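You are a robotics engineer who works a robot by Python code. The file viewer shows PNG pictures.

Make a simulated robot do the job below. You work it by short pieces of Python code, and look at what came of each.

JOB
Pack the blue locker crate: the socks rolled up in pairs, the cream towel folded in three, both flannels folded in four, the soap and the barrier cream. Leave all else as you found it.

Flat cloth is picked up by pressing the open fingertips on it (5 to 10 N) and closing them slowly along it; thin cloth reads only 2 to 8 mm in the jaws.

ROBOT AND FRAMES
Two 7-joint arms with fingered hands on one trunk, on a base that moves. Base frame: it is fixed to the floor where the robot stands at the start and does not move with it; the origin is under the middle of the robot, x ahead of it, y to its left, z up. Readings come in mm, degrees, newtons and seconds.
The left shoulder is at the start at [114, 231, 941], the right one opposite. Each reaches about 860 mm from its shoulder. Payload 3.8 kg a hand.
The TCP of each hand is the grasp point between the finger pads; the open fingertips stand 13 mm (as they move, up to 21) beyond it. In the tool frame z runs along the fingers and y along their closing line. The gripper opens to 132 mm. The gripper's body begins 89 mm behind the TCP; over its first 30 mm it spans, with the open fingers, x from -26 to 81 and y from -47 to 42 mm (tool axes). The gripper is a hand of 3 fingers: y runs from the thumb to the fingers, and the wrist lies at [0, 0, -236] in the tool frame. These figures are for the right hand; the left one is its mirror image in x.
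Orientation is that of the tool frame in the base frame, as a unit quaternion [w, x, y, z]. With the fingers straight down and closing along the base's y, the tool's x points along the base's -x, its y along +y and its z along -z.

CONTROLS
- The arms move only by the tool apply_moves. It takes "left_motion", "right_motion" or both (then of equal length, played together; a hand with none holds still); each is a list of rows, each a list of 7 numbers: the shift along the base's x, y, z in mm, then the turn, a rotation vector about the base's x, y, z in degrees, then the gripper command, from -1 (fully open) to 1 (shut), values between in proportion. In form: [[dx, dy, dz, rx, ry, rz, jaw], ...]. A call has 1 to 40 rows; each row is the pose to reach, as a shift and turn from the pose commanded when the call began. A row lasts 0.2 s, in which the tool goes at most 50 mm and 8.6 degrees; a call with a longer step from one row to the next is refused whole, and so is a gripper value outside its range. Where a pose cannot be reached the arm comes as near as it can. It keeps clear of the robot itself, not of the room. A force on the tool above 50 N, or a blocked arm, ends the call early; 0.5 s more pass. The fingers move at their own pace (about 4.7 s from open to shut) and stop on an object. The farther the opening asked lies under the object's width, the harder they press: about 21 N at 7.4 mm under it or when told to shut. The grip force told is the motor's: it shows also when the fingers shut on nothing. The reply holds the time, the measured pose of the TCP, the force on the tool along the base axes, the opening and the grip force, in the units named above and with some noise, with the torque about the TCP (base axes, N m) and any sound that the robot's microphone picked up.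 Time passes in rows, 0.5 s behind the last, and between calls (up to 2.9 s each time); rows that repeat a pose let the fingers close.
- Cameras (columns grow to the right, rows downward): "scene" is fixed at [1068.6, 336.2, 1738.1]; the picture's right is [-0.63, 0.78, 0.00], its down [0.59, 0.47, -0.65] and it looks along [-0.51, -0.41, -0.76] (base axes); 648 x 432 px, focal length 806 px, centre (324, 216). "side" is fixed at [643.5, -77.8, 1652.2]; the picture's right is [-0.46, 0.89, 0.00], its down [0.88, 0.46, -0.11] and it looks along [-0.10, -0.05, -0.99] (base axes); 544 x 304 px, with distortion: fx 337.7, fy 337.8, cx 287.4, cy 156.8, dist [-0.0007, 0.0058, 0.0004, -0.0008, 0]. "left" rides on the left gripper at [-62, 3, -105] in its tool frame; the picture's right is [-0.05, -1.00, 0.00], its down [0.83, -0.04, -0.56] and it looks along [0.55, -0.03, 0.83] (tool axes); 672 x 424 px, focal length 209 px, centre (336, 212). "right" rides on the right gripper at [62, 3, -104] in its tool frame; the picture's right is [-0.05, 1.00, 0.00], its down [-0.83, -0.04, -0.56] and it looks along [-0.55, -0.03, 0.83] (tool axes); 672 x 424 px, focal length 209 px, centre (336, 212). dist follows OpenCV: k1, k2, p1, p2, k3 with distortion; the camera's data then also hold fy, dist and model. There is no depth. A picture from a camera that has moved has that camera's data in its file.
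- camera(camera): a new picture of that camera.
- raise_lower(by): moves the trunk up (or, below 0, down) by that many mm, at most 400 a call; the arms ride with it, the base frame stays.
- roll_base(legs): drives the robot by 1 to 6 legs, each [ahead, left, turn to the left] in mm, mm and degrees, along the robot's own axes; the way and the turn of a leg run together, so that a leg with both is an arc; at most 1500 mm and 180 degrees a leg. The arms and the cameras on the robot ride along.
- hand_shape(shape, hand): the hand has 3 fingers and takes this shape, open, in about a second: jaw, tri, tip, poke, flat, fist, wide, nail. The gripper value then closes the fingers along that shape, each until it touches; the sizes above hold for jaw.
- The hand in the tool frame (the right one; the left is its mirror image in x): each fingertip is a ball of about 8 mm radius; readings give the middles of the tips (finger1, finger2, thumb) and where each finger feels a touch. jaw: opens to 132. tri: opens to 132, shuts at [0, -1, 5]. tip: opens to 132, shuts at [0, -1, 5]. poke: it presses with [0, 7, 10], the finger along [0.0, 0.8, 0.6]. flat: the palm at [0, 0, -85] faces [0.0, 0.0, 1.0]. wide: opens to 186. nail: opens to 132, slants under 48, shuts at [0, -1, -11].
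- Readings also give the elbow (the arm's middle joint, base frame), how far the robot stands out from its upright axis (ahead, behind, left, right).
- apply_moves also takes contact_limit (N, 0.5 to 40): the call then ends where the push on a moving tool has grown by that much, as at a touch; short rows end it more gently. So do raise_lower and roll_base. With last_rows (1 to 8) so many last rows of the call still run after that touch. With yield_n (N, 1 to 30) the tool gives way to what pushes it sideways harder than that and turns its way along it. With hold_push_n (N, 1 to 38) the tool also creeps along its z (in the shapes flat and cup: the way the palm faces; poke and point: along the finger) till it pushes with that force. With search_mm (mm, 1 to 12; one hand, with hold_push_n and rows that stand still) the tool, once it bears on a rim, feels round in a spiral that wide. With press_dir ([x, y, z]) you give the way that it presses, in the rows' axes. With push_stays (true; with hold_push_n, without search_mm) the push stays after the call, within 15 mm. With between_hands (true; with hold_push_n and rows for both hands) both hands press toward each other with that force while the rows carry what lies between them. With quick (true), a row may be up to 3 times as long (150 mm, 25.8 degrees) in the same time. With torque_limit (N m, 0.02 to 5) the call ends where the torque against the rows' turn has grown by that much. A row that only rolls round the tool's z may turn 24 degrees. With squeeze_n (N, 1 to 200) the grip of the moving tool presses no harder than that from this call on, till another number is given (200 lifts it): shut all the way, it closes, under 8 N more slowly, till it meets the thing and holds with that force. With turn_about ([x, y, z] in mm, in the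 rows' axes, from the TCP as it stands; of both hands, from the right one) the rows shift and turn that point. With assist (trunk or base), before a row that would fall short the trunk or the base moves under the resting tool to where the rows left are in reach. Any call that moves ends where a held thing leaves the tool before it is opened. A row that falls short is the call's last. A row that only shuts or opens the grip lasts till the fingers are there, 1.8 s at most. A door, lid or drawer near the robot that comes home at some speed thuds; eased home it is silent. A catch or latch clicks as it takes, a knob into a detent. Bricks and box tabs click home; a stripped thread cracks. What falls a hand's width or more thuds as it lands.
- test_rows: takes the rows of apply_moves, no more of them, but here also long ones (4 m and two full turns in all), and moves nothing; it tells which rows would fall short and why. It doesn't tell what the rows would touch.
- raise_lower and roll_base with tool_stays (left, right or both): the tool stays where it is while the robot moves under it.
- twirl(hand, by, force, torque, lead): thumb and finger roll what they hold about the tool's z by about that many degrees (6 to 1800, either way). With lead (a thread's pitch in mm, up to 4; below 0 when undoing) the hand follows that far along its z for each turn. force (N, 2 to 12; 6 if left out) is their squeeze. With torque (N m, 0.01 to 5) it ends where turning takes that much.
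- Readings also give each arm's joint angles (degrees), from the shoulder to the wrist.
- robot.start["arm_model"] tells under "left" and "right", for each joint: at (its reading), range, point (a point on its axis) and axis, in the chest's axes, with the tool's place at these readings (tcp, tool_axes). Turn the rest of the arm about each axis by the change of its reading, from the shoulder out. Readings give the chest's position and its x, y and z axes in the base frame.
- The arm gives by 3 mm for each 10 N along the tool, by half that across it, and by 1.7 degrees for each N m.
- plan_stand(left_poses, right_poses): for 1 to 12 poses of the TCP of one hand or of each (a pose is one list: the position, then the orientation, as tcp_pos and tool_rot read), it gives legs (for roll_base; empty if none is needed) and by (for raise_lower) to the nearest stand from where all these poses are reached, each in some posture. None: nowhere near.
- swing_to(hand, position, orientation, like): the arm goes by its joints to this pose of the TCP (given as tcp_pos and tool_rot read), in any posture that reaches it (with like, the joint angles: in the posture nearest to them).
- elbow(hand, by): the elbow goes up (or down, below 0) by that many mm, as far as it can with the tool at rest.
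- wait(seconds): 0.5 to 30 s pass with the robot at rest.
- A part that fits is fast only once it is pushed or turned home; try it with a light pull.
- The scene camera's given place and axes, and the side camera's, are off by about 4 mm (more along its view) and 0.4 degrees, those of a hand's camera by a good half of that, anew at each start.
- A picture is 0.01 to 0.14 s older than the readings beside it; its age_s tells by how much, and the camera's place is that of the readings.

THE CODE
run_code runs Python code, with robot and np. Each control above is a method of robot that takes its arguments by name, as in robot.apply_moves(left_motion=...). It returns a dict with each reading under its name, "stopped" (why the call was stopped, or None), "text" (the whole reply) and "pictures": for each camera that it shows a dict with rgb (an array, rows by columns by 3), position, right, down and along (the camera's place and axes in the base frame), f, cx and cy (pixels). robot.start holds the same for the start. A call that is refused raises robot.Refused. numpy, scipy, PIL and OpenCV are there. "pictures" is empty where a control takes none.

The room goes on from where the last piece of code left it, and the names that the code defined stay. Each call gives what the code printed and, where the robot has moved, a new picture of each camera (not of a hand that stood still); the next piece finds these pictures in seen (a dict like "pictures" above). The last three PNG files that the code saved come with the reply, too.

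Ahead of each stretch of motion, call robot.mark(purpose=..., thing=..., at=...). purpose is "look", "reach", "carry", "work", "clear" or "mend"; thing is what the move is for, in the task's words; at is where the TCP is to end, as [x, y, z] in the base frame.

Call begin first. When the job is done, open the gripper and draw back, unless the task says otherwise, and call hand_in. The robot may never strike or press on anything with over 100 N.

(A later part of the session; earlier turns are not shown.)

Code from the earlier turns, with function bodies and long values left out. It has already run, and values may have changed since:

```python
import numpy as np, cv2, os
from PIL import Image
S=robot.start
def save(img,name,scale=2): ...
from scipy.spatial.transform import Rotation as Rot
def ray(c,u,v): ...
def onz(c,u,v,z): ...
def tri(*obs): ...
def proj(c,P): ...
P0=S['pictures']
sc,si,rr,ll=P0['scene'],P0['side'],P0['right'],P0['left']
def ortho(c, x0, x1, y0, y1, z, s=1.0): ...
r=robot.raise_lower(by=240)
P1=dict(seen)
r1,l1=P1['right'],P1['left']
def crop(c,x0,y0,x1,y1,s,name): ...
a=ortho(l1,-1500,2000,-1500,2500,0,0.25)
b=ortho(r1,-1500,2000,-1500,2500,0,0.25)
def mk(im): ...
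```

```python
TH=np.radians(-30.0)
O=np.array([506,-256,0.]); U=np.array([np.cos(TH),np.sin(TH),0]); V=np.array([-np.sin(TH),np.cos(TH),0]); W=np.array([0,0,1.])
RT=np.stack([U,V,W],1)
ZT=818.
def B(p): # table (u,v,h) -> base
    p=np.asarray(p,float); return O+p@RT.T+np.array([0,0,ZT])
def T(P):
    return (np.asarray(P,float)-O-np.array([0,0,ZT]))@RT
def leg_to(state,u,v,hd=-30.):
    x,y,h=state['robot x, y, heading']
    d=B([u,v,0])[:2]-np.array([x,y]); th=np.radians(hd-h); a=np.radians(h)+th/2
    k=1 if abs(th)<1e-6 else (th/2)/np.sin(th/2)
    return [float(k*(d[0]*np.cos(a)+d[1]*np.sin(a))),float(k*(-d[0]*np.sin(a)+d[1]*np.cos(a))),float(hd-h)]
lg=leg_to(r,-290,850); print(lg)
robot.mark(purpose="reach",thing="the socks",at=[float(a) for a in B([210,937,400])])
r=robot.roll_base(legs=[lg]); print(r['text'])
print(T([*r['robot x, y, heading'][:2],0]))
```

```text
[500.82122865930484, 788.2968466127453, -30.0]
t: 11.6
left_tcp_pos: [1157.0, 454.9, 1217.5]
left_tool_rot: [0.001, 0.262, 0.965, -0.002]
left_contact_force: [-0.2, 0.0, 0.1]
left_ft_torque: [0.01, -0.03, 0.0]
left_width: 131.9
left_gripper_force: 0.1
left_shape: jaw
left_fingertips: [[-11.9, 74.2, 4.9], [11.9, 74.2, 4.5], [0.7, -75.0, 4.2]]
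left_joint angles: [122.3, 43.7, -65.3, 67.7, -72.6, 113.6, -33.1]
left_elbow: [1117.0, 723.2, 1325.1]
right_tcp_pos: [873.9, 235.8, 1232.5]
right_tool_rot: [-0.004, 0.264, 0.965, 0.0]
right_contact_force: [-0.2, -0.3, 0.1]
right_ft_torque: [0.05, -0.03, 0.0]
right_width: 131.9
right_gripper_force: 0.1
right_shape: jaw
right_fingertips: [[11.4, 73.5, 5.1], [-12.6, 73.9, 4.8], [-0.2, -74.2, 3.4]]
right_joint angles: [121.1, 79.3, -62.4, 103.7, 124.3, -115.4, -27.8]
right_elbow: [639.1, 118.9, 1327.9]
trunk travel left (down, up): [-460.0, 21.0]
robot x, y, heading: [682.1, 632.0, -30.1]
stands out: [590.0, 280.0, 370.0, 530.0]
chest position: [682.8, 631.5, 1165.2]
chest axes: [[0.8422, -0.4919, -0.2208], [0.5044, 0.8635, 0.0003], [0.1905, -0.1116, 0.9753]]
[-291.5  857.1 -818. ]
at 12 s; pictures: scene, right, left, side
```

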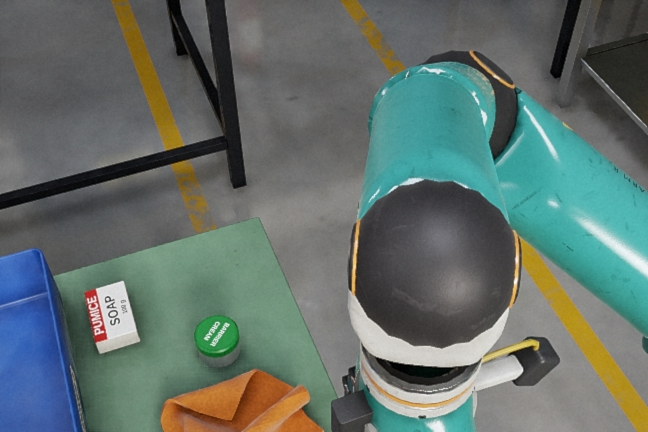

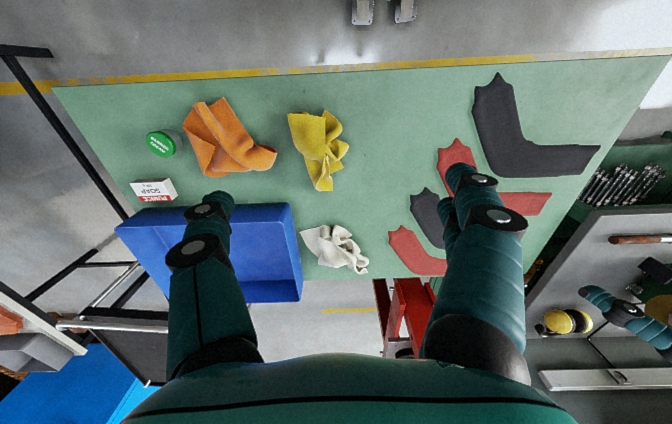

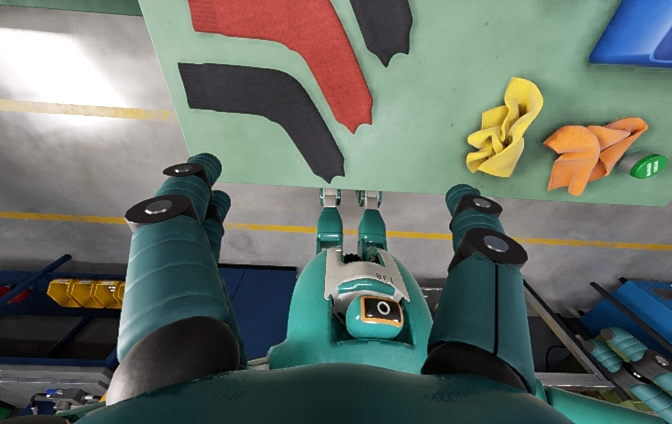

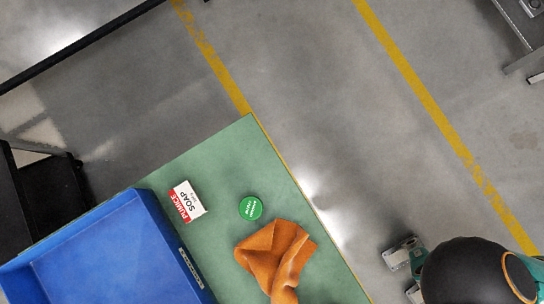

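```python
P2=dict(seen)
def top(c,u0=-50,u1=700,v0=-50,v1=1320,h=0,s=1.0,grid=100,name=None,marks=None):
    us=np.arange(u1,u0,-1/s); vs=np.arange(v1,v0,-1/s)
    X,Y=np.meshgrid(us,vs,indexing='ij')
    P=B(np.stack([X.ravel(),Y.ravel(),np.full(X.size,h)],1))
    uv=proj(c,P)
    zz=(P-np.array(c['position']))@np.array(c['along'])
    uv[zz<1]=-10
    im=cv2.remap(c['rgb'],uv[:,0].reshape(X.shape).astype('f4'),uv[:,1].reshape(X.shape).astype('f4'),cv2.INTER_CUBIC)
    im=np.ascontiguousarray(im)
    if grid:
        ov=im.copy()
        for u in range(int(np.ceil(u0/grid))*grid,int(u1)+1,grid):
            y=int((u1-u)*s); cv2.line(ov,(0,y),(im.shape[1],y),(255,255,255),1)
        for v in range(int(np.ceil(v0/grid))*grid,int(v1)+1,grid):
            x=int((v1-v)*s); cv2.line(ov,(x,0),(x,im.shape[0]),(255,255,255),1)
        im=cv2.addWeighted(ov,0.35,im,0.65,0)
        for u in range(int(np.ceil(u0/grid))*grid,int(u1)+1,grid):
            cv2.putText(im,str(u),(2,int((u1-u)*s)-2),0,0.45,(255,255,0),1)
        for v in range(int(np.ceil(v0/grid))*grid,int(v1)+1,grid):
            cv2.putText(im,str(v),(int((v1-v)*s)+2,12),0,0.45,(255,255,0),1)
    if marks is not None:
        for m in marks: cv2.circle(im,(int((v1-m[1])*s),int((u1-m[0])*s)),4,(255,0,255),-1)
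    if name: Image.fromarray(im).save(name)
    return im
top(P2['right'],name='a.png',s=1.15);top(P2['left'],name='b.png',s=1.15)
crop(P2['right'],30,40,672,320,2.5,'c.png')
print(T(P2['right']['position']),T(P2['left']['position']))
```

```text
[ 11.4 613.4 518.4] [270.5 943.9 504.9]
at 12 s; pictures: a.png, b.png, c.png
```

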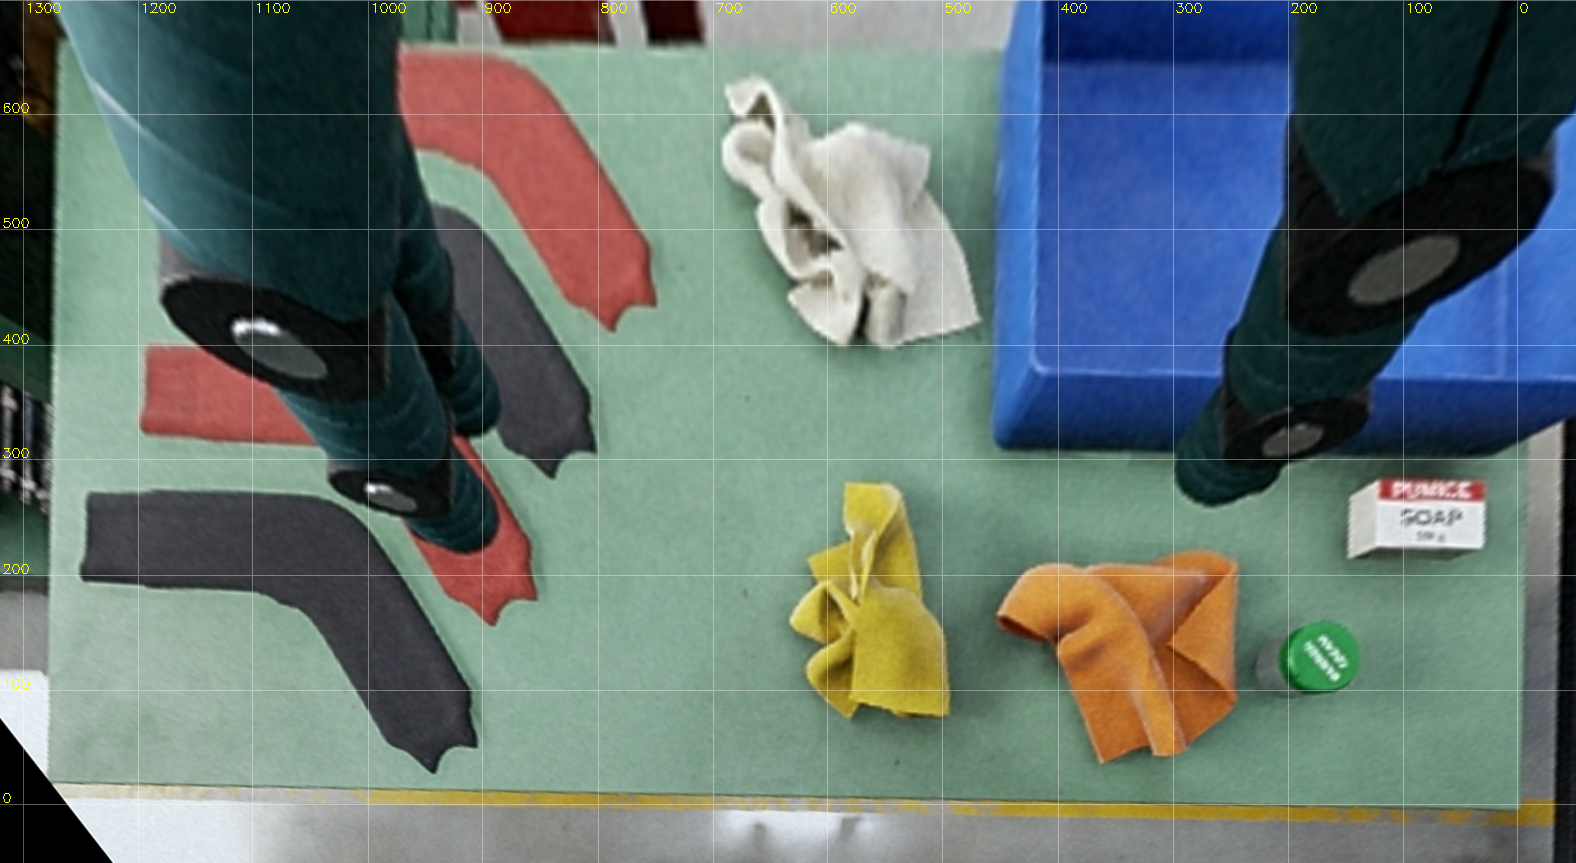

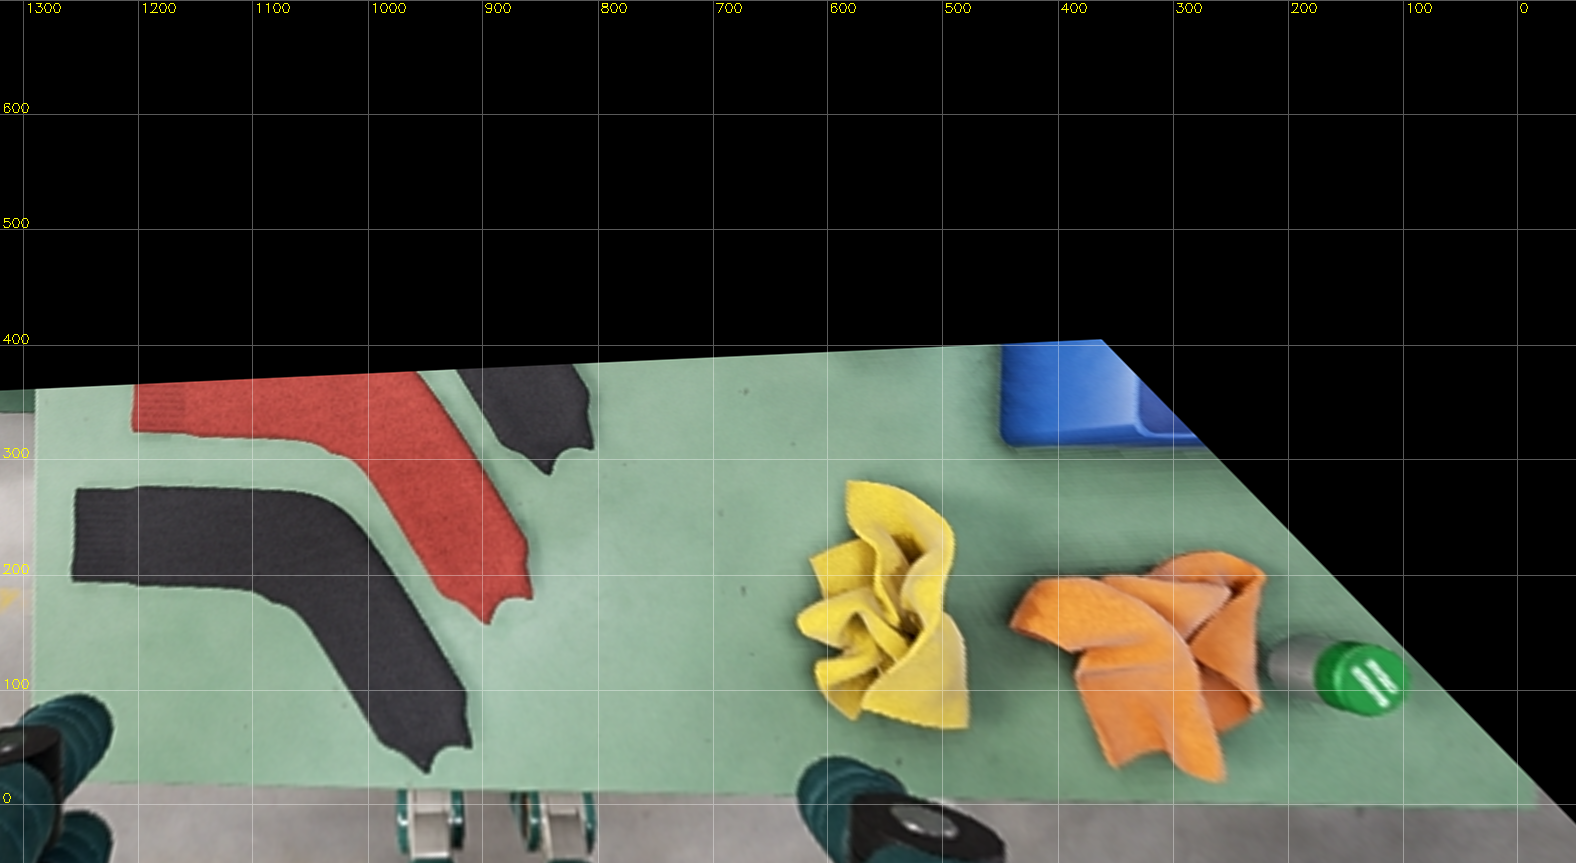

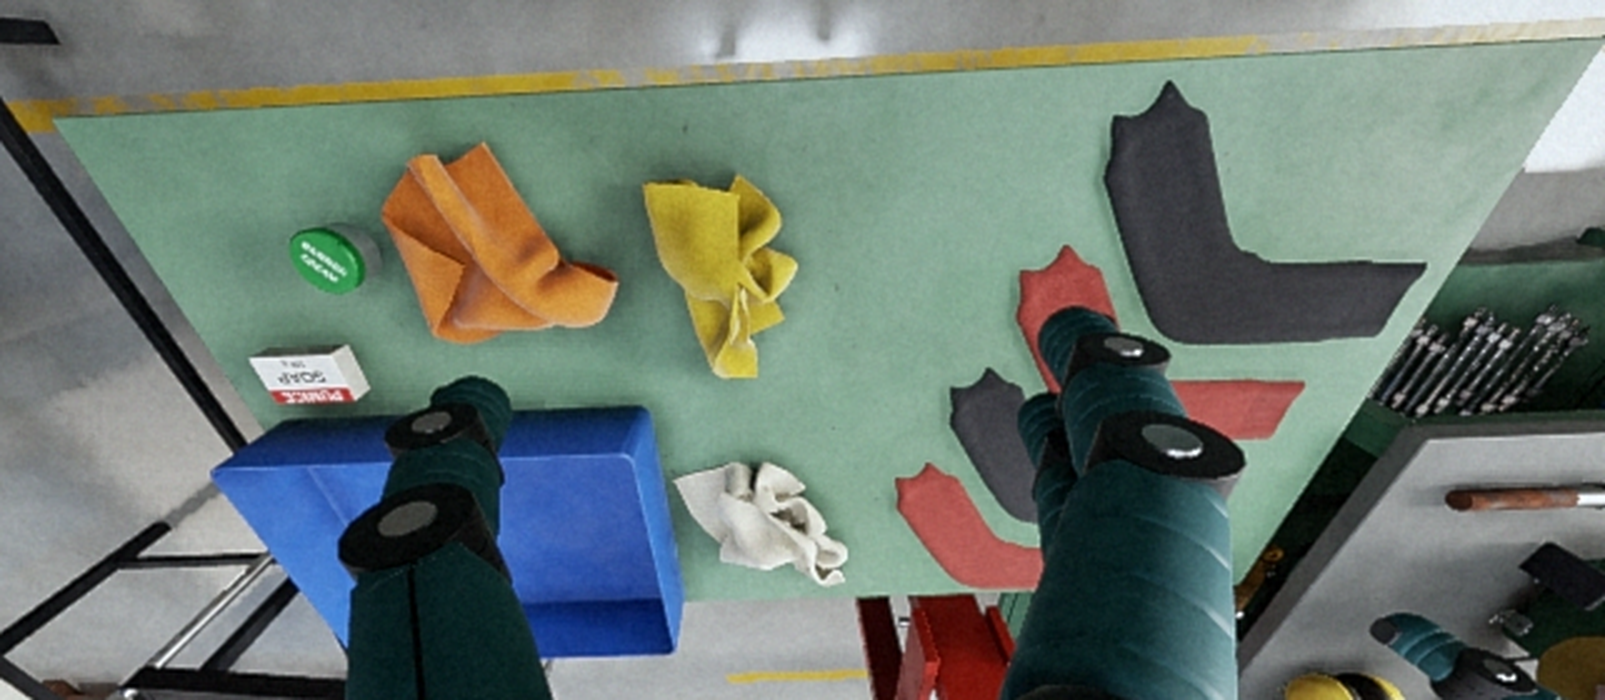

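```python
crop(P1['scene'],400,0,648,220,4,'a.png')
crop(P1['left'],270,140,450,380,4,'b.png')
crop(P1['side'],320,0,544,130,4,'c.png')
AM=S['arm_model']
def fk(side,q):
    m=AM[side]; R=np.eye(3); t=np.zeros(3); pts=[]; axs=[]
    for i in range(7):
        a=np.array(m['axis'][i]); a=a/np.linalg.norm(a); p=np.array(m['point'][i])
        pts.append(R@p+t); axs.append(R@a)
        Ri=Rot.from_rotvec(a*np.radians(q[i]-m['at'][i])).as_matrix()
        t=t+R@(p-Ri@p); R=R@Ri
    return R@np.array(m['tcp'])+t, R@np.array(m['tool_axes']).T, np.array(pts), np.array(axs)
def qm(q): return Rot.from_quat([q[1],q[2],q[3],q[0]]).as_matrix()
def mq(M):
    x,y,z,w=Rot.from_matrix(M).as_quat(); return [float(w),float(x),float(y),float(z)]
for side in ('left','right'):
    p,R_,_,_=fk(side,r[side+'_joint angles'])
    C=np.array(r['chest axes']).T
    print(C@p+np.array(r['chest position']),r[side+'_tcp_pos'],mq(C@R_),r[side+'_tool_rot'])
```

```text
[1157.7  455.  1217.6] [1157.0, 454.9, 1217.5] [0.0010836820672658033, 0.2612724243356708, 0.9652625018436262, -0.0019617465488060673] [0.001, 0.262, 0.965, -0.002]
[ 874.2  235.8 1232.5] [873.9, 235.8, 1232.5] [-0.003587307132266701, 0.2638598223213516, 0.9645543579556853, -0.0001262567990167389] [-0.004, 0.264, 0.965, 0.0]
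at 12 s; pictures: a.png, b.png, c.png
```

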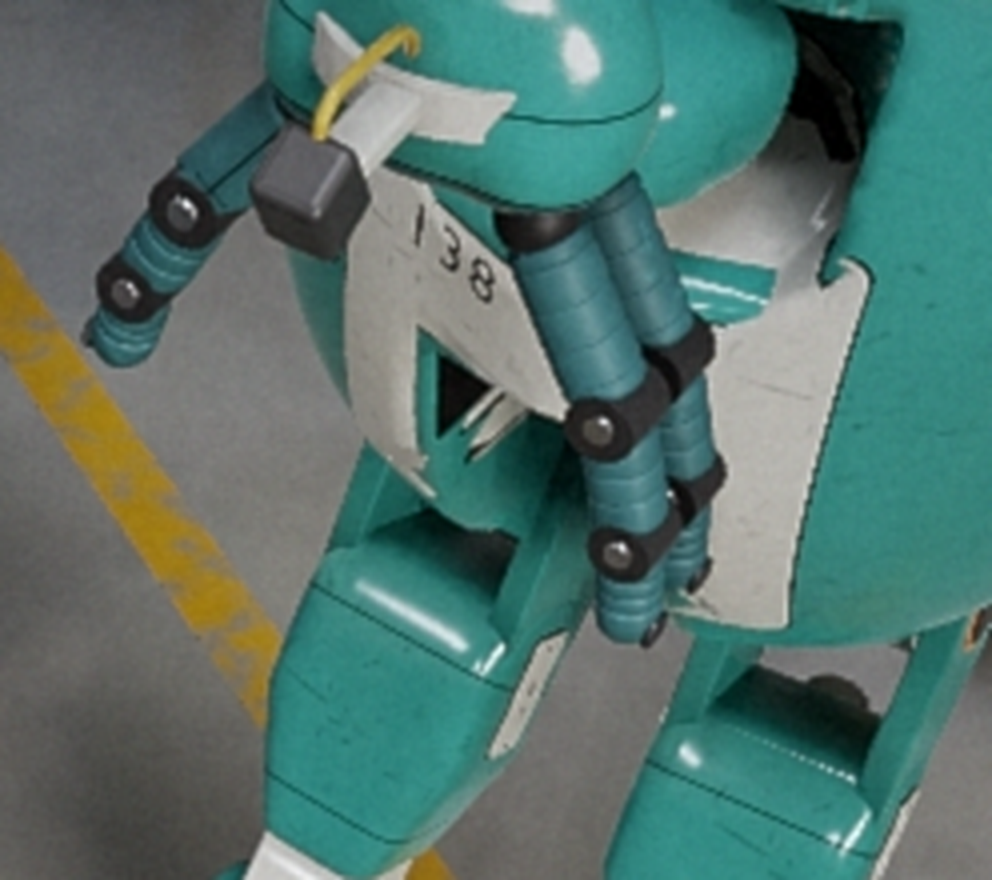

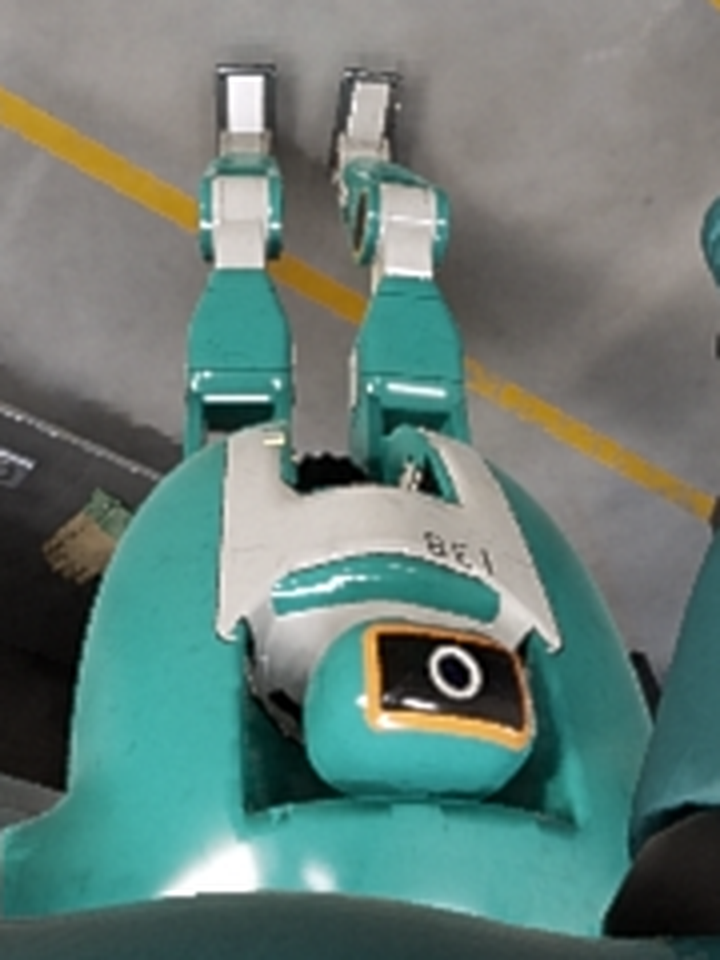

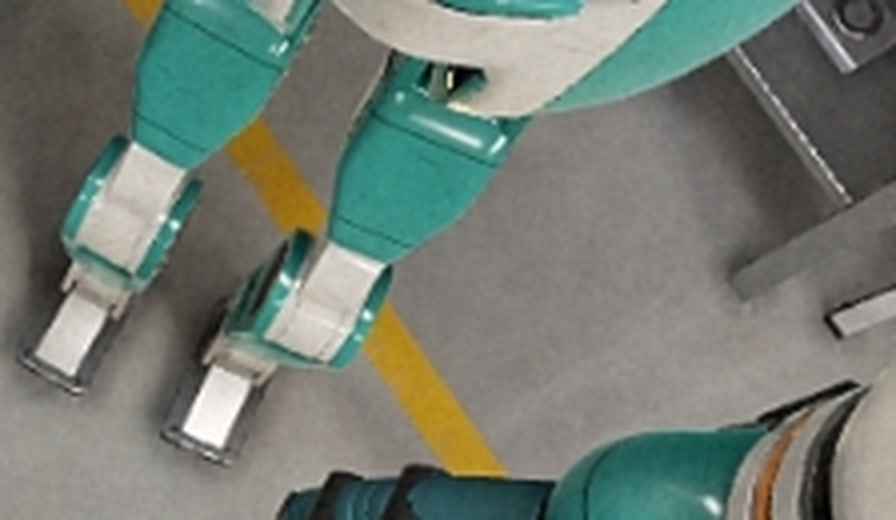

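```python
s1,l1,d1=P1['scene'],P1['left'],P1['side']
print('138',tri((s1,512.5,63.7),(l1,385,277.5)))
print('plate bottom',tri((s1,400+785/4,625/4),(l1,270+228/4,140+432/4),(d1,320+545/4,112/4)))
print('plate tip',tri((s1,400+435/4,495/4),(l1,270+455/4,140+502/4)))
print('thigh',tri((s1,400+415/4,618/4),(l1,270+405/4,140+388/4)))
print('plate top l',tri((s1,400+860/4,262/4),(l1,270+225/4,140+635/4)))
def ori(yaw=0,tilt=(0,0,0)):
    # tool z down; yaw=0: tool y along +v (left), tool x along -u ; yaw about vertical (deg); tilt: rotvec in table axes (deg)
    M=np.array([[-1,0,0],[0,1,0],[0,0,-1.]])
    return RT@Rot.from_rotvec(np.radians(tilt)).as_matrix()@Rot.from_euler('z',yaw,degrees=True).as_matrix()@M
def pose(p,M): return [float(a) for a in B(p)]+mq(M)
for uu,tl in [(490,0),(610,0),(610,-20),(610,-35)]:
    try:
        x=robot.plan_stand(left_poses=[pose([uu,1100,15],ori(0,(0,tl,0)))])
        print(uu,tl,x['text'])
    except Exception as e: print(e)
```

```text
138 (array([ -21.9, -113.2,  842.2]), [1.1, 1.1])
plate bottom (array([ 85. , 102.6, 831.3]), [1.6, 13.0, 13.5])
plate tip (array([103.6, -59.5, 865.7]), [34.9, 34.9])
thigh (array([-37.7, -99. , 612.4]), [2.5, 2.5])
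plate top l (array([ 102.3,   89. , 1014.8]), [0.0, 0.0])
490 0 legs: [[150.0, 0.0, 0.0], [0.0, 0.0, -15.0]]
by: -100.0
610 0 legs: [[150.0, 150.0, 0.0], [0.0, 0.0, -60.0]]
by: -100.0
610 -20 legs: [[150.0, 0.0, 0.0], [0.0, 0.0, -30.0]]
by: -100.0
610 -35 legs: [[150.0, 0.0, 0.0], [0.0, 0.0, -15.0]]
by: -100.0
at 12 s; pictures: scene, side
```

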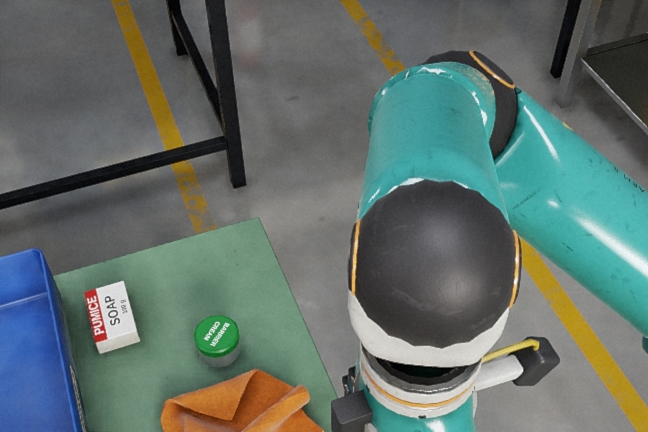

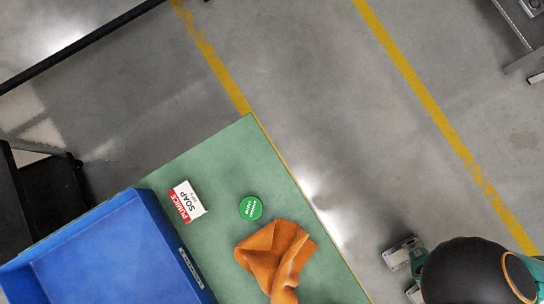

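```python
def sym(c,a,b):
    p,d=ray(c,*a); q,e=ray(c,*b); M=np.array([1,-1,1.]); q=q*M; e=e*M
    A=np.zeros((3,3));bb=np.zeros(3)
    for pp,dd in((p,d),(q,e)):
        N=np.eye(3)-np.outer(dd,dd);A+=N;bb+=N@pp
    return np.linalg.solve(A,bb)
f=lambda x,y:(270+x/4,140+y/4)
print(sym(l1,f(225,637),f(553,650)),sym(l1,f(228,432),f(435,430)),sym(l1,f(243,825),f(580,828)),sym(l1,f(225,385),f(405,388)))
print('side/left plate bottom',tri((l1,*f(228,432)),(d1,320+545/4,112/4)))
# silhouette rays of the body front from the side camera: x at given z
for nm,c,pts in [('raised',d1,[(408,7),(420,14),(440,22),(456,28),(480,23)]),('low',P0['side'],[(354,10),(368,35),(385,48),(400,55),(420,58),(440,55),(460,50)])]:
    for p in pts: print(nm,p,[onz(c,*p,z)[:2] for z in (700,800,900,1000)])
```

```text
[ 156.2   89.1 1053.4] [ 45.6  92.8 771.6] [ 149.    77.7 1140.8] [-31.6  99.  619.9]
side/left plate bottom (array([ 93.1, 100.9, 842.4]), [13.1, 13.1])
raised (408, 7) [array([-12.3, -10.8]), array([ 56.5, -17.9]), array([125.4, -24.9]), array([194.3, -31.9])]
raised (420, 14) [array([-8.7, 30.2]), array([59.8, 18.9]), array([128.3,   7.5]), array([196.8,  -3.8])]
raised (440, 22) [array([-13.2,  93.5]), array([55.8, 75.5]), array([124.7,  57.5]), array([193.7,  39.5])]
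raised (456, 28) [array([-17.9, 143.3]), array([ 51.6, 120.1]), array([121. ,  96.9]), array([190.5,  73.6])]
raised (480, 23) [array([-64.6, 200.1]), array([  9.8, 171. ]), array([ 84.2, 141.8]), array([158.5, 112.6])]
low (354, 10) [array([  69.9, -149.9]), array([ 130.2, -142.3]), array([ 190.4, -134.7]), array([ 250.6, -127.2])]
low (368, 35) [array([121. , -78.9]), array([175.9, -78.8]), array([230.8, -78.7]), array([285.6, -78.6])]
low (385, 48) [array([134.2, -17.1]), array([187.7, -23.5]), array([241.1, -29.8]), array([294.6, -36.2])]
low (400, 55) [array([133.3,  31.3]), array([186.9,  19.8]), array([240.5,   8.4]), array([294.1,  -3.1])]
low (420, 58) [array([114.7,  87.3]), array([170.2,  70. ]), array([225.8,  52.6]), array([281.3,  35.3])]
low (440, 55) [array([ 79.5, 135.6]), array([138.7, 113.2]), array([198. ,  90.8]), array([257.2,  68.4])]
low (460, 50) [array([ 38.7, 181.6]), array([102.2, 154.3]), array([165.7, 127.1]), array([229.2,  99.9])]
at 12 s; pictures: none, as the robot has not moved
```

```python
from scipy.spatial.transform import Slerp
from scipy.interpolate import PchipInterpolator
st=r
LOG=[]
def upd(x,quiet=False):
    global st
    st=x; LOG.append(x)
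    if not quiet: show()
    return x
def show():
    print('t',st['t'],'stopped',st['stopped'],'| base',T([*st['robot x, y, heading'][:2],0])[:2],round(st['robot x, y, heading'][2]+30,1),'chest z',st['chest position'][2])
    for s in('left','right'):
        R_=RT.T@qm(st[s+'_tool_rot'])
        print(' ',s,T(st[s+'_tcp_pos']),'z',np.round(R_[:,2]*100),'y',np.round(R_[:,1]*100),'w',st[s+'_width'],'gf',st[s+'_gripper_force'],'F',np.array(st[s+'_contact_force'])@RT,'q',np.round(st[s+'_joint angles']))
    known=('t:','left_','right_','trunk','robot x','stands','chest')
    for l in st['text'].split('\n'):
        if not l.startswith(known) or 'touch' in l: print('   >',l)
def cur(s): return T(st[s+'_tcp_pos']),qm(st[s+'_tool_rot'])
def jaw(w): return float(np.clip(1-w/66.,-1,1))
JW={'left':132.,'right':132.}
def mark(purpose,thing,p): robot.mark(purpose=purpose,thing=thing,at=[round(float(a),1) for a in B(p)])
def drive(u,v,hd=0,**k):
    return upd(robot.roll_base(legs=[leg_to(st,u,v,hd-30)],**k))
mark('reach','the far red sock',[611,1070,13])
drive(-125,930,-9)
```

```text
t 13.7 stopped None | base [-129.4  927.3] -9.3 chest z 1165.1
  left [380.5 935.1 399.7] z [   0.   -0. -100.] y [16. 99. -0.] w 131.9 gf 0.2 F [-0.2  0.1  0.1] q [122.  44. -65.  68. -73. 114. -33.]
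  right [195.2 628.9 414.8] z [  -1.   -0. -100.] y [17. 99. -0.] w 131.9 gf 0.1 F [0.1 0.3 0.2] q [ 121.   79.  -62.  104.  124. -115.  -28.]
at 14 s; pictures: scene, right, left, side
```

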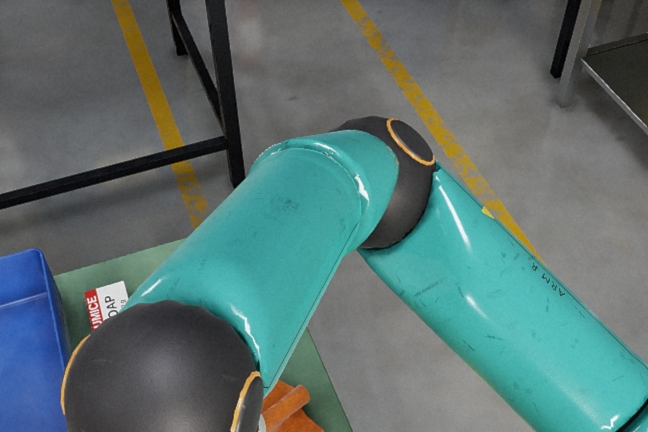

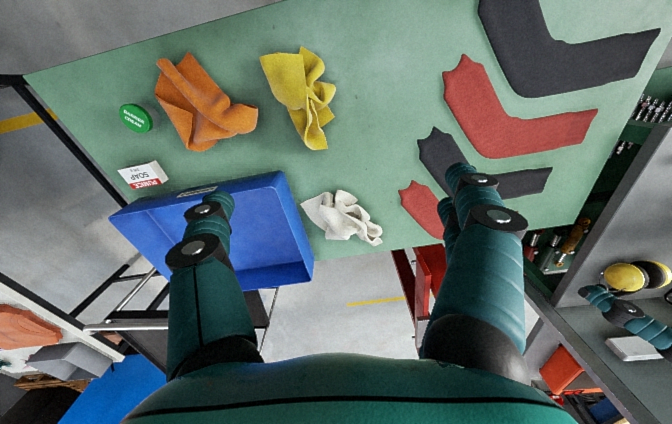

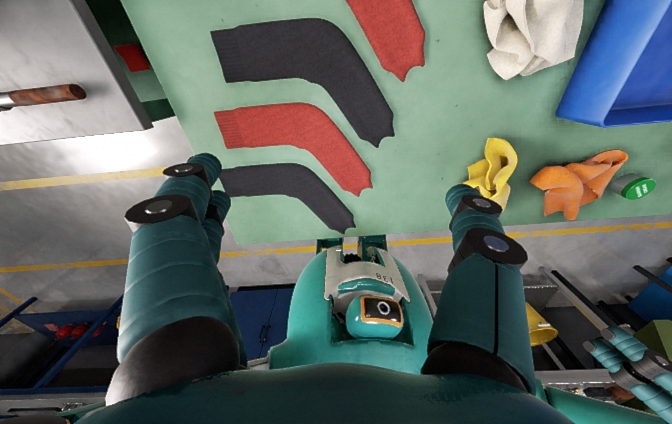

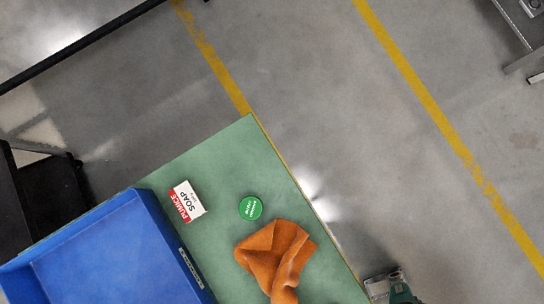

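```python
P3=dict(seen)
top(P3['left'],0,700,700,1320,s=1.6,grid=50,name='a.png',h=2);top(P3['right'],0,700,700,1320,s=1.6,grid=50,name='b.png',h=2)
def row_of(s,p,M,w,ref=None):
    p0,M0=ref or cur(s)
    return [float(a) for a in (B(p)-B(p0))]+[float(a) for a in Rot.from_matrix(M@M0.T).as_rotvec(degrees=True)]+[jaw(w)]
def test(s,wps):
    x=robot.test_rows(**{s+'_motion':[row_of(s,p,M,50) for p,M in wps]}); return x['text']
for tl in (12,16,20): print(tl,test('left',[([560,1050,120],ori(0,(0,-tl,0))),([605,1070,18],ori(0,(0,-tl,0)))]))
for yw in (-56,124): print(test('right',[([440,790,120],ori(yw)),([467,794,18],ori(yw))]))
```

```text
12 every row is in reach
left fingertips at the last pose, as now bent (base frame): [[1614.0, 426.0, 833.0], [1593.0, 437.0, 828.0], [1529.0, 302.0, 832.0]]
16 every row is in reach
left fingertips at the last pose, as now bent (base frame): [[1614.0, 425.0, 834.0], [1594.0, 437.0, 828.0], [1529.0, 302.0, 832.0]]
20 every row is in reach
left fingertips at the last pose, as now bent (base frame): [[1614.0, 425.0, 835.0], [1594.0, 437.0, 827.0], [1529.0, 302.0, 832.0]]
every row is in reach
right fingertips at the last pose, as now bent (base frame): [[1381.0, 215.0, 831.0], [1383.0, 191.0, 831.0], [1233.0, 193.0, 832.0]]
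right hand would fall short: row 2 (row 2: joint 7 at its end (1 is at the shoulder); short by 104.0 mm and 0.0 degrees; another posture of the arm reaches the last pose; with assist the robot looks for a place from which the rows are in reach)
right fingertips at the last pose, as now bent (base frame): [[1235.0, 181.0, 831.0], [1233.0, 205.0, 831.0], [1383.0, 203.0, 832.0]]
at 14 s; pictures: scene, side, a.png, b.png
```

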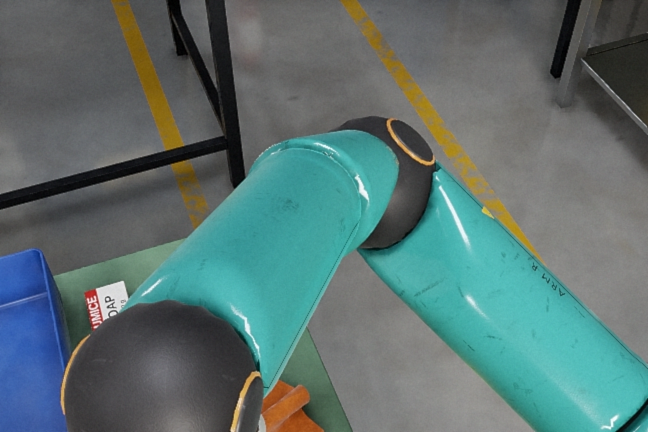

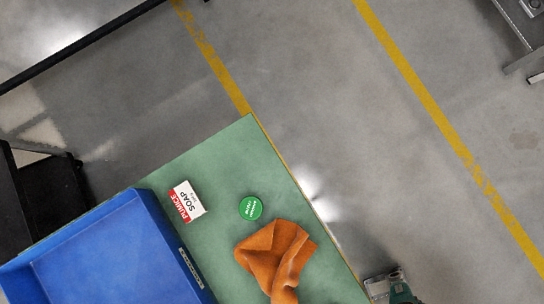

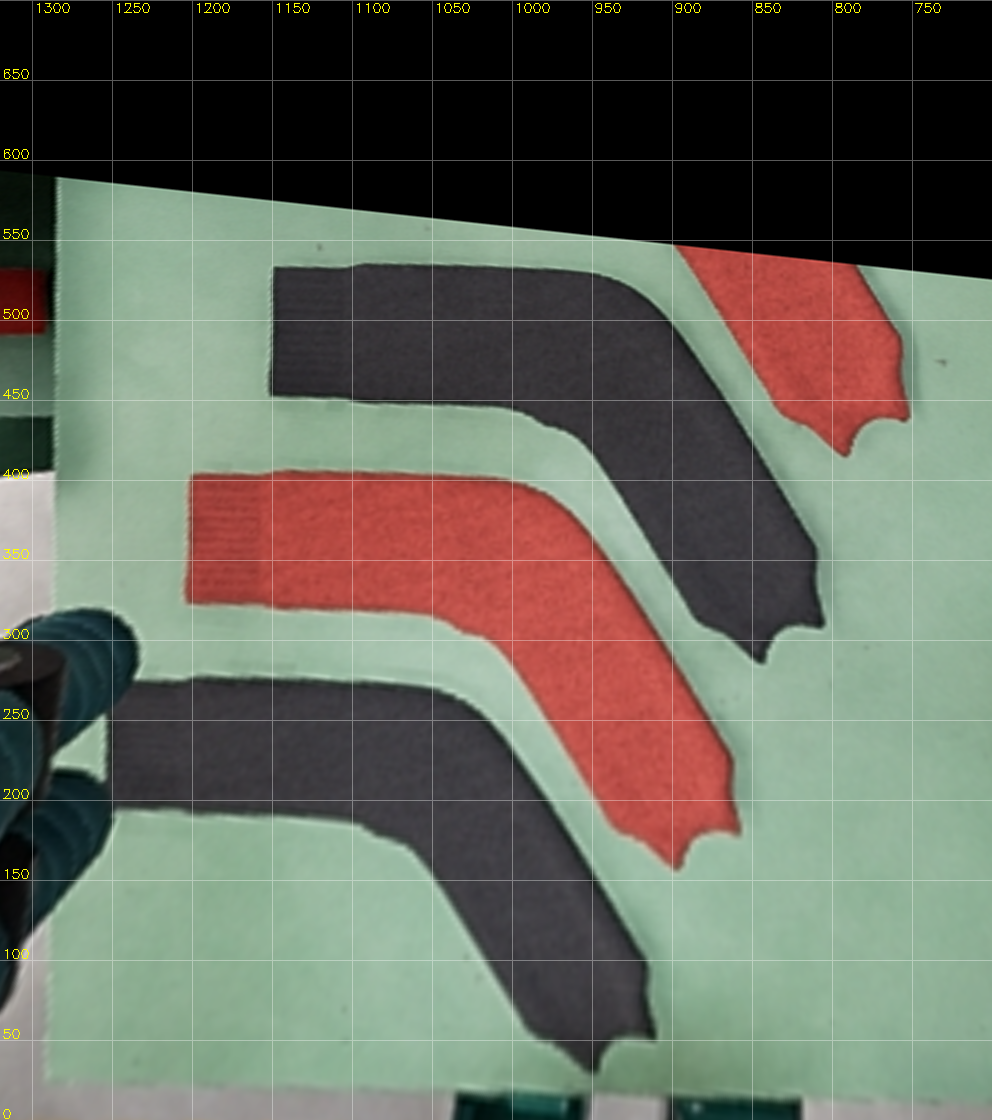

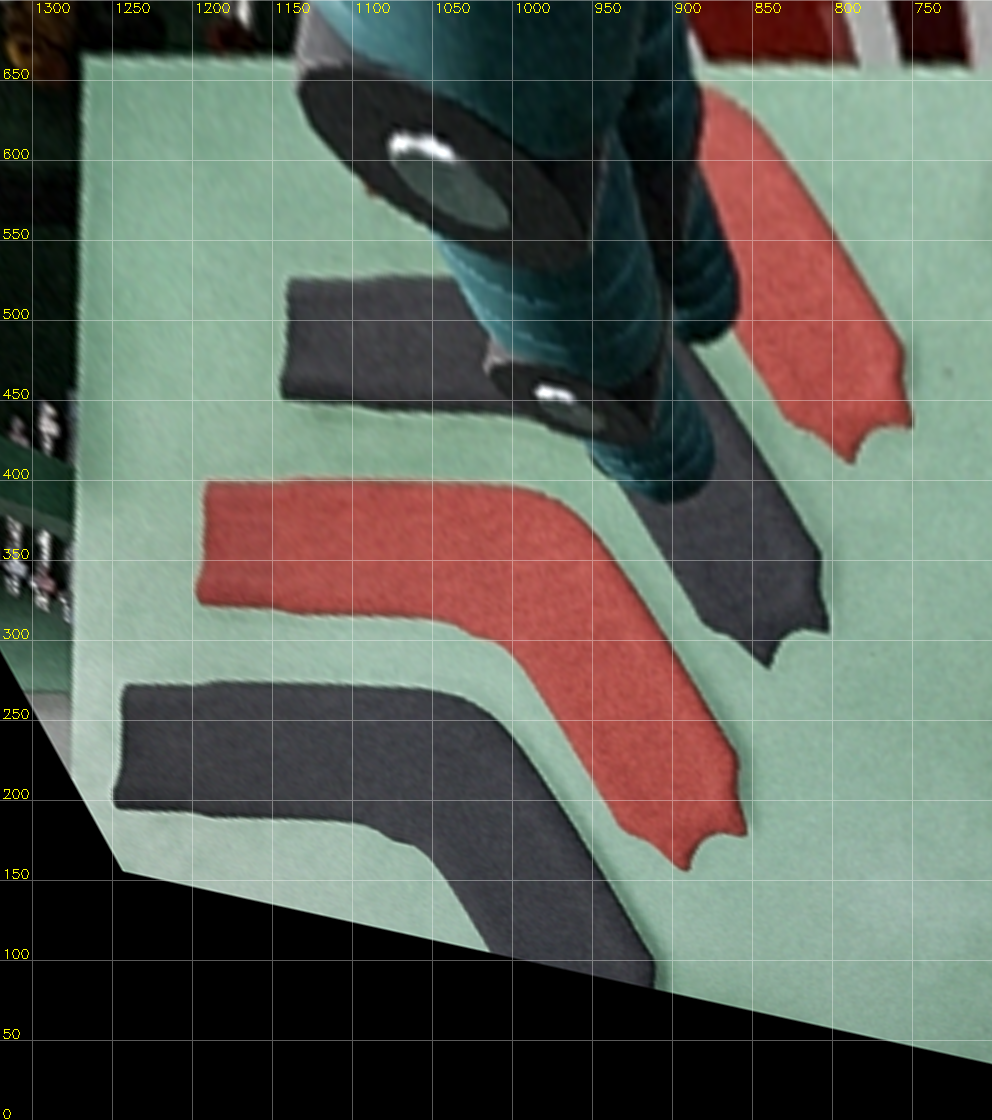

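```python
def build(paths,step=38,astep=7.0,ease=True):
    # paths: {side:[(p,M,w[,step]),...]}; None keeps the last value
    K={}
    for s,wps in paths.items():
        p,M=cur(s); w=JW[s]; L=[(np.array(p),M,w,None)]
        for wp in wps:
            p=p if wp[0] is None else np.array(wp[0],float); M=M if len(wp)<2 or wp[1] is None else wp[1]; w=w if len(wp)<3 or wp[2] is None else wp[2]
            L.append((p,M,w,wp[3] if len(wp)>3 else None))
        K[s]=L
    n=len(next(iter(K.values())))
    dur=[]
    for i in range(1,n):
        d=0.5
        for L in K.values():
            sp=L[i][3] or step
            d=max(d,np.linalg.norm(L[i][0]-L[i-1][0])/sp,np.degrees(Rot.from_matrix(L[i][1]@L[i-1][1].T).magnitude())/astep)
        dur.append(d)
    t=np.r_[0,np.cumsum(dur)]
    N=int(np.ceil(t[-1]))+(1 if ease and t[-1]>3 else 0)
    while True:
        x=np.arange(1,N+1)/N
        if ease and N>3:
            vv=np.ones(N); vv[0]=vv[-1]=0.55; x=np.cumsum(vv)/vv.sum()
        ts=np.minimum(x*t[-1],t[-1]); out={}; ok=True
        for s,L in K.items():
            Pp=np.array([l[0] for l in L])
            P=PchipInterpolator(t,Pp)(ts) if n>2 else Pp[0]+np.outer(ts/t[-1],Pp[1]-Pp[0])
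            Rs=Slerp(t,Rot.from_matrix([l[1] for l in L]))(ts).as_matrix()
            ws=[L[int(np.clip(np.searchsorted(t,a-1e-9),1,n-1))][2] for a in ts]
            out[s]=list(zip(P,Rs,ws))
            Q=np.vstack([Pp[0],P]); RR=[L[0][1]]+list(Rs)
            if np.linalg.norm(np.diff(Q,axis=0),axis=1).max()>48.5 or max(np.degrees(Rot.from_matrix(RR[i+1]@RR[i].T).magnitude()) for i in range(N))>8.3: ok=False
        if ok: return out
        N+=1
def play(out,dry=False,quiet=False,**kw):
    N=len(next(iter(out.values()))); ref={s:cur(s) for s in out}
    if dry:
        idx=np.unique(np.linspace(0,N-1,min(N,40)).round().astype(int))
        x=robot.test_rows(**{s+'_motion':[row_of(s,*out[s][i],ref=ref[s]) for i in idx] for s in out})
        print(N,'rows:',' | '.join(l for l in x['text'].split('\n') if 'fingertips at' not in l)); return 'fall short' not in x['text']
    nch=int(np.ceil(N/40)); cs=int(np.ceil(N/nch))
    for a in range(0,N,cs):
        x=robot.apply_moves(**{s+'_motion':[row_of(s,*q,ref=ref[s]) for q in out[s][a:a+cs]] for s in out},**kw)
        for s in out: ref[s]=out[s][min(a+cs,N)-1][:2]; JW[s]=out[s][min(a+cs,N)-1][2]
        upd(x,True)
        if x['stopped']: break
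    if not quiet: show()
    return x
def mv(left=None,right=None,step=38,astep=7.0,dry=False,quiet=False,ease=True,check=True,**kw):
    out=build({s:w for s,w in(('left',left),('right',right)) if w},step,astep,ease)
    if dry: return play(out,dry=True)
    if check and not play(out,dry=True): raise RuntimeError('short')
    return play(out,quiet=quiet,**kw)
ML=ori(-2,(0,-14,0)); MR=ori(-57)
mark('reach','the far red sock (cuff and toe)',[598,1064,75])
mv(left=[([520,1030,190],ori(-4,(0,-14,0)),50),([598,1064,75],ML,50)],right=[([400,760,190],ori(-45),50),([466,793,75],MR,50)])
print(st['left_fingertips'],st['right_fingertips'])
```

```text
14 rows: every row is in reach
t 16.9 stopped None | base [-129.1  927.3] -9.3 chest z 1165.0
  left [ 598.9 1063.8   75.1] z [ 24.  -0. -97.] y [  4. 100.   1.] w 49.3 gf 0.0 F [-0.3  0.1 -0.2] q [ 95.  41. -85.  45. -88.  68. -58.]
  right [466.3 793.5  74.5] z [  -0.    0. -100.] y [84. 55.  0.] w 48.7 gf 0.2 F [-0.2 -0.2 -0.1] q [102.  22. -88.  44. 101. -80.  -0.]
   > left joints allow a turn about the tool's z of: [110.0, -230.0]
   > right joints allow a turn about the tool's z of: [170.0, -170.0]
[[-12.5, 32.7, 4.5], [11.8, 33.1, 5.1], [0.1, -33.4, 3.5]] [[11.8, 32.8, 5.3], [-12.6, 32.1, 4.9], [-0.1, -34.0, 3.8]]
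at 17 s; pictures: scene, right, left, side
```

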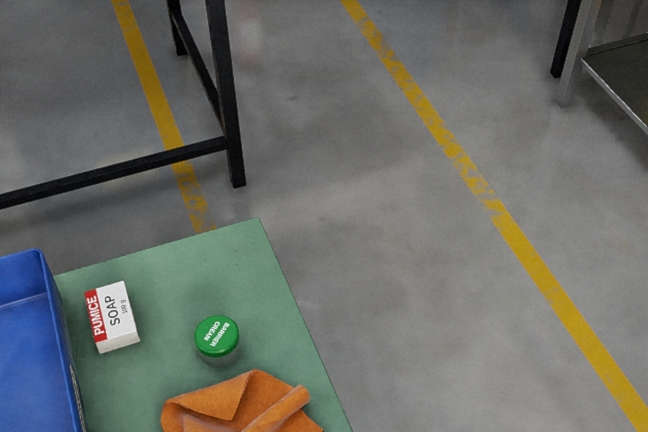

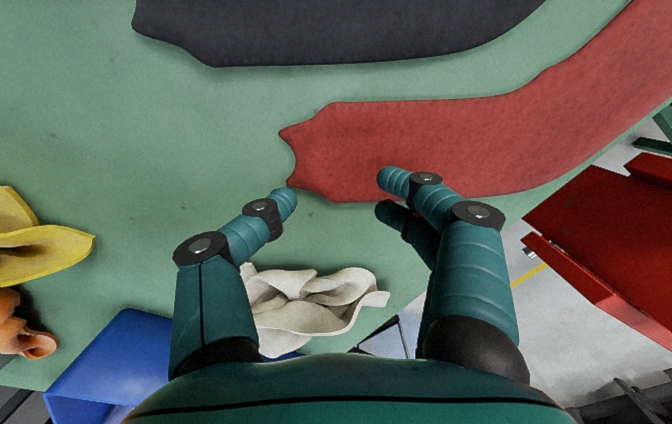

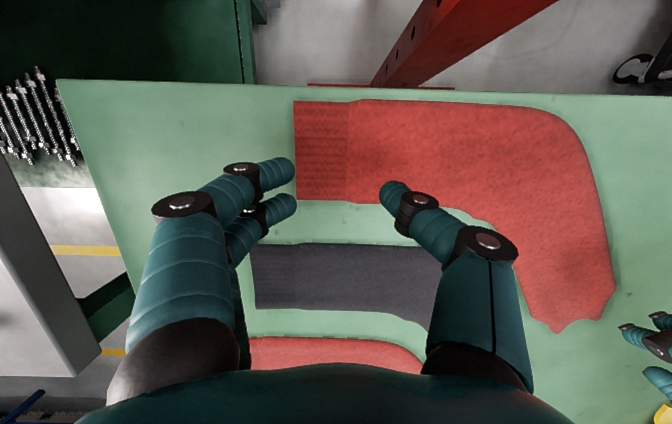

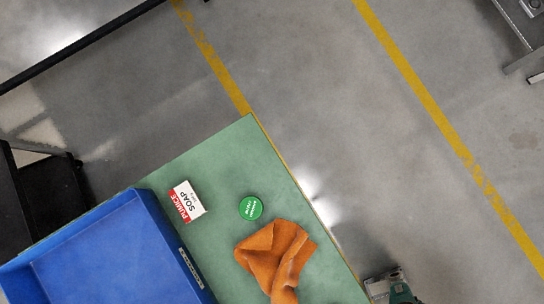

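```python
P4=dict(seen)
a=top(P4['left'],380,700,700,1200,s=1.6,grid=50,h=2,marks=[(612,1064),(466,793)]);b=top(P4['right'],380,700,700,1200,s=1.6,grid=50,h=2,marks=[(612,1064),(466,793)])
Image.fromarray(np.hstack([a,b])).save('a.png')
X,e=tri((P4['right'],279,132),(P4['left'],558,334),(P3['left'],403,81.5),(P3['right'],413,180));print(T(X),e)
```

```text
[413.7 791.    4.3] [2.5, 1.6, 1.3, 2.5]
at 17 s; pictures: a.png
```

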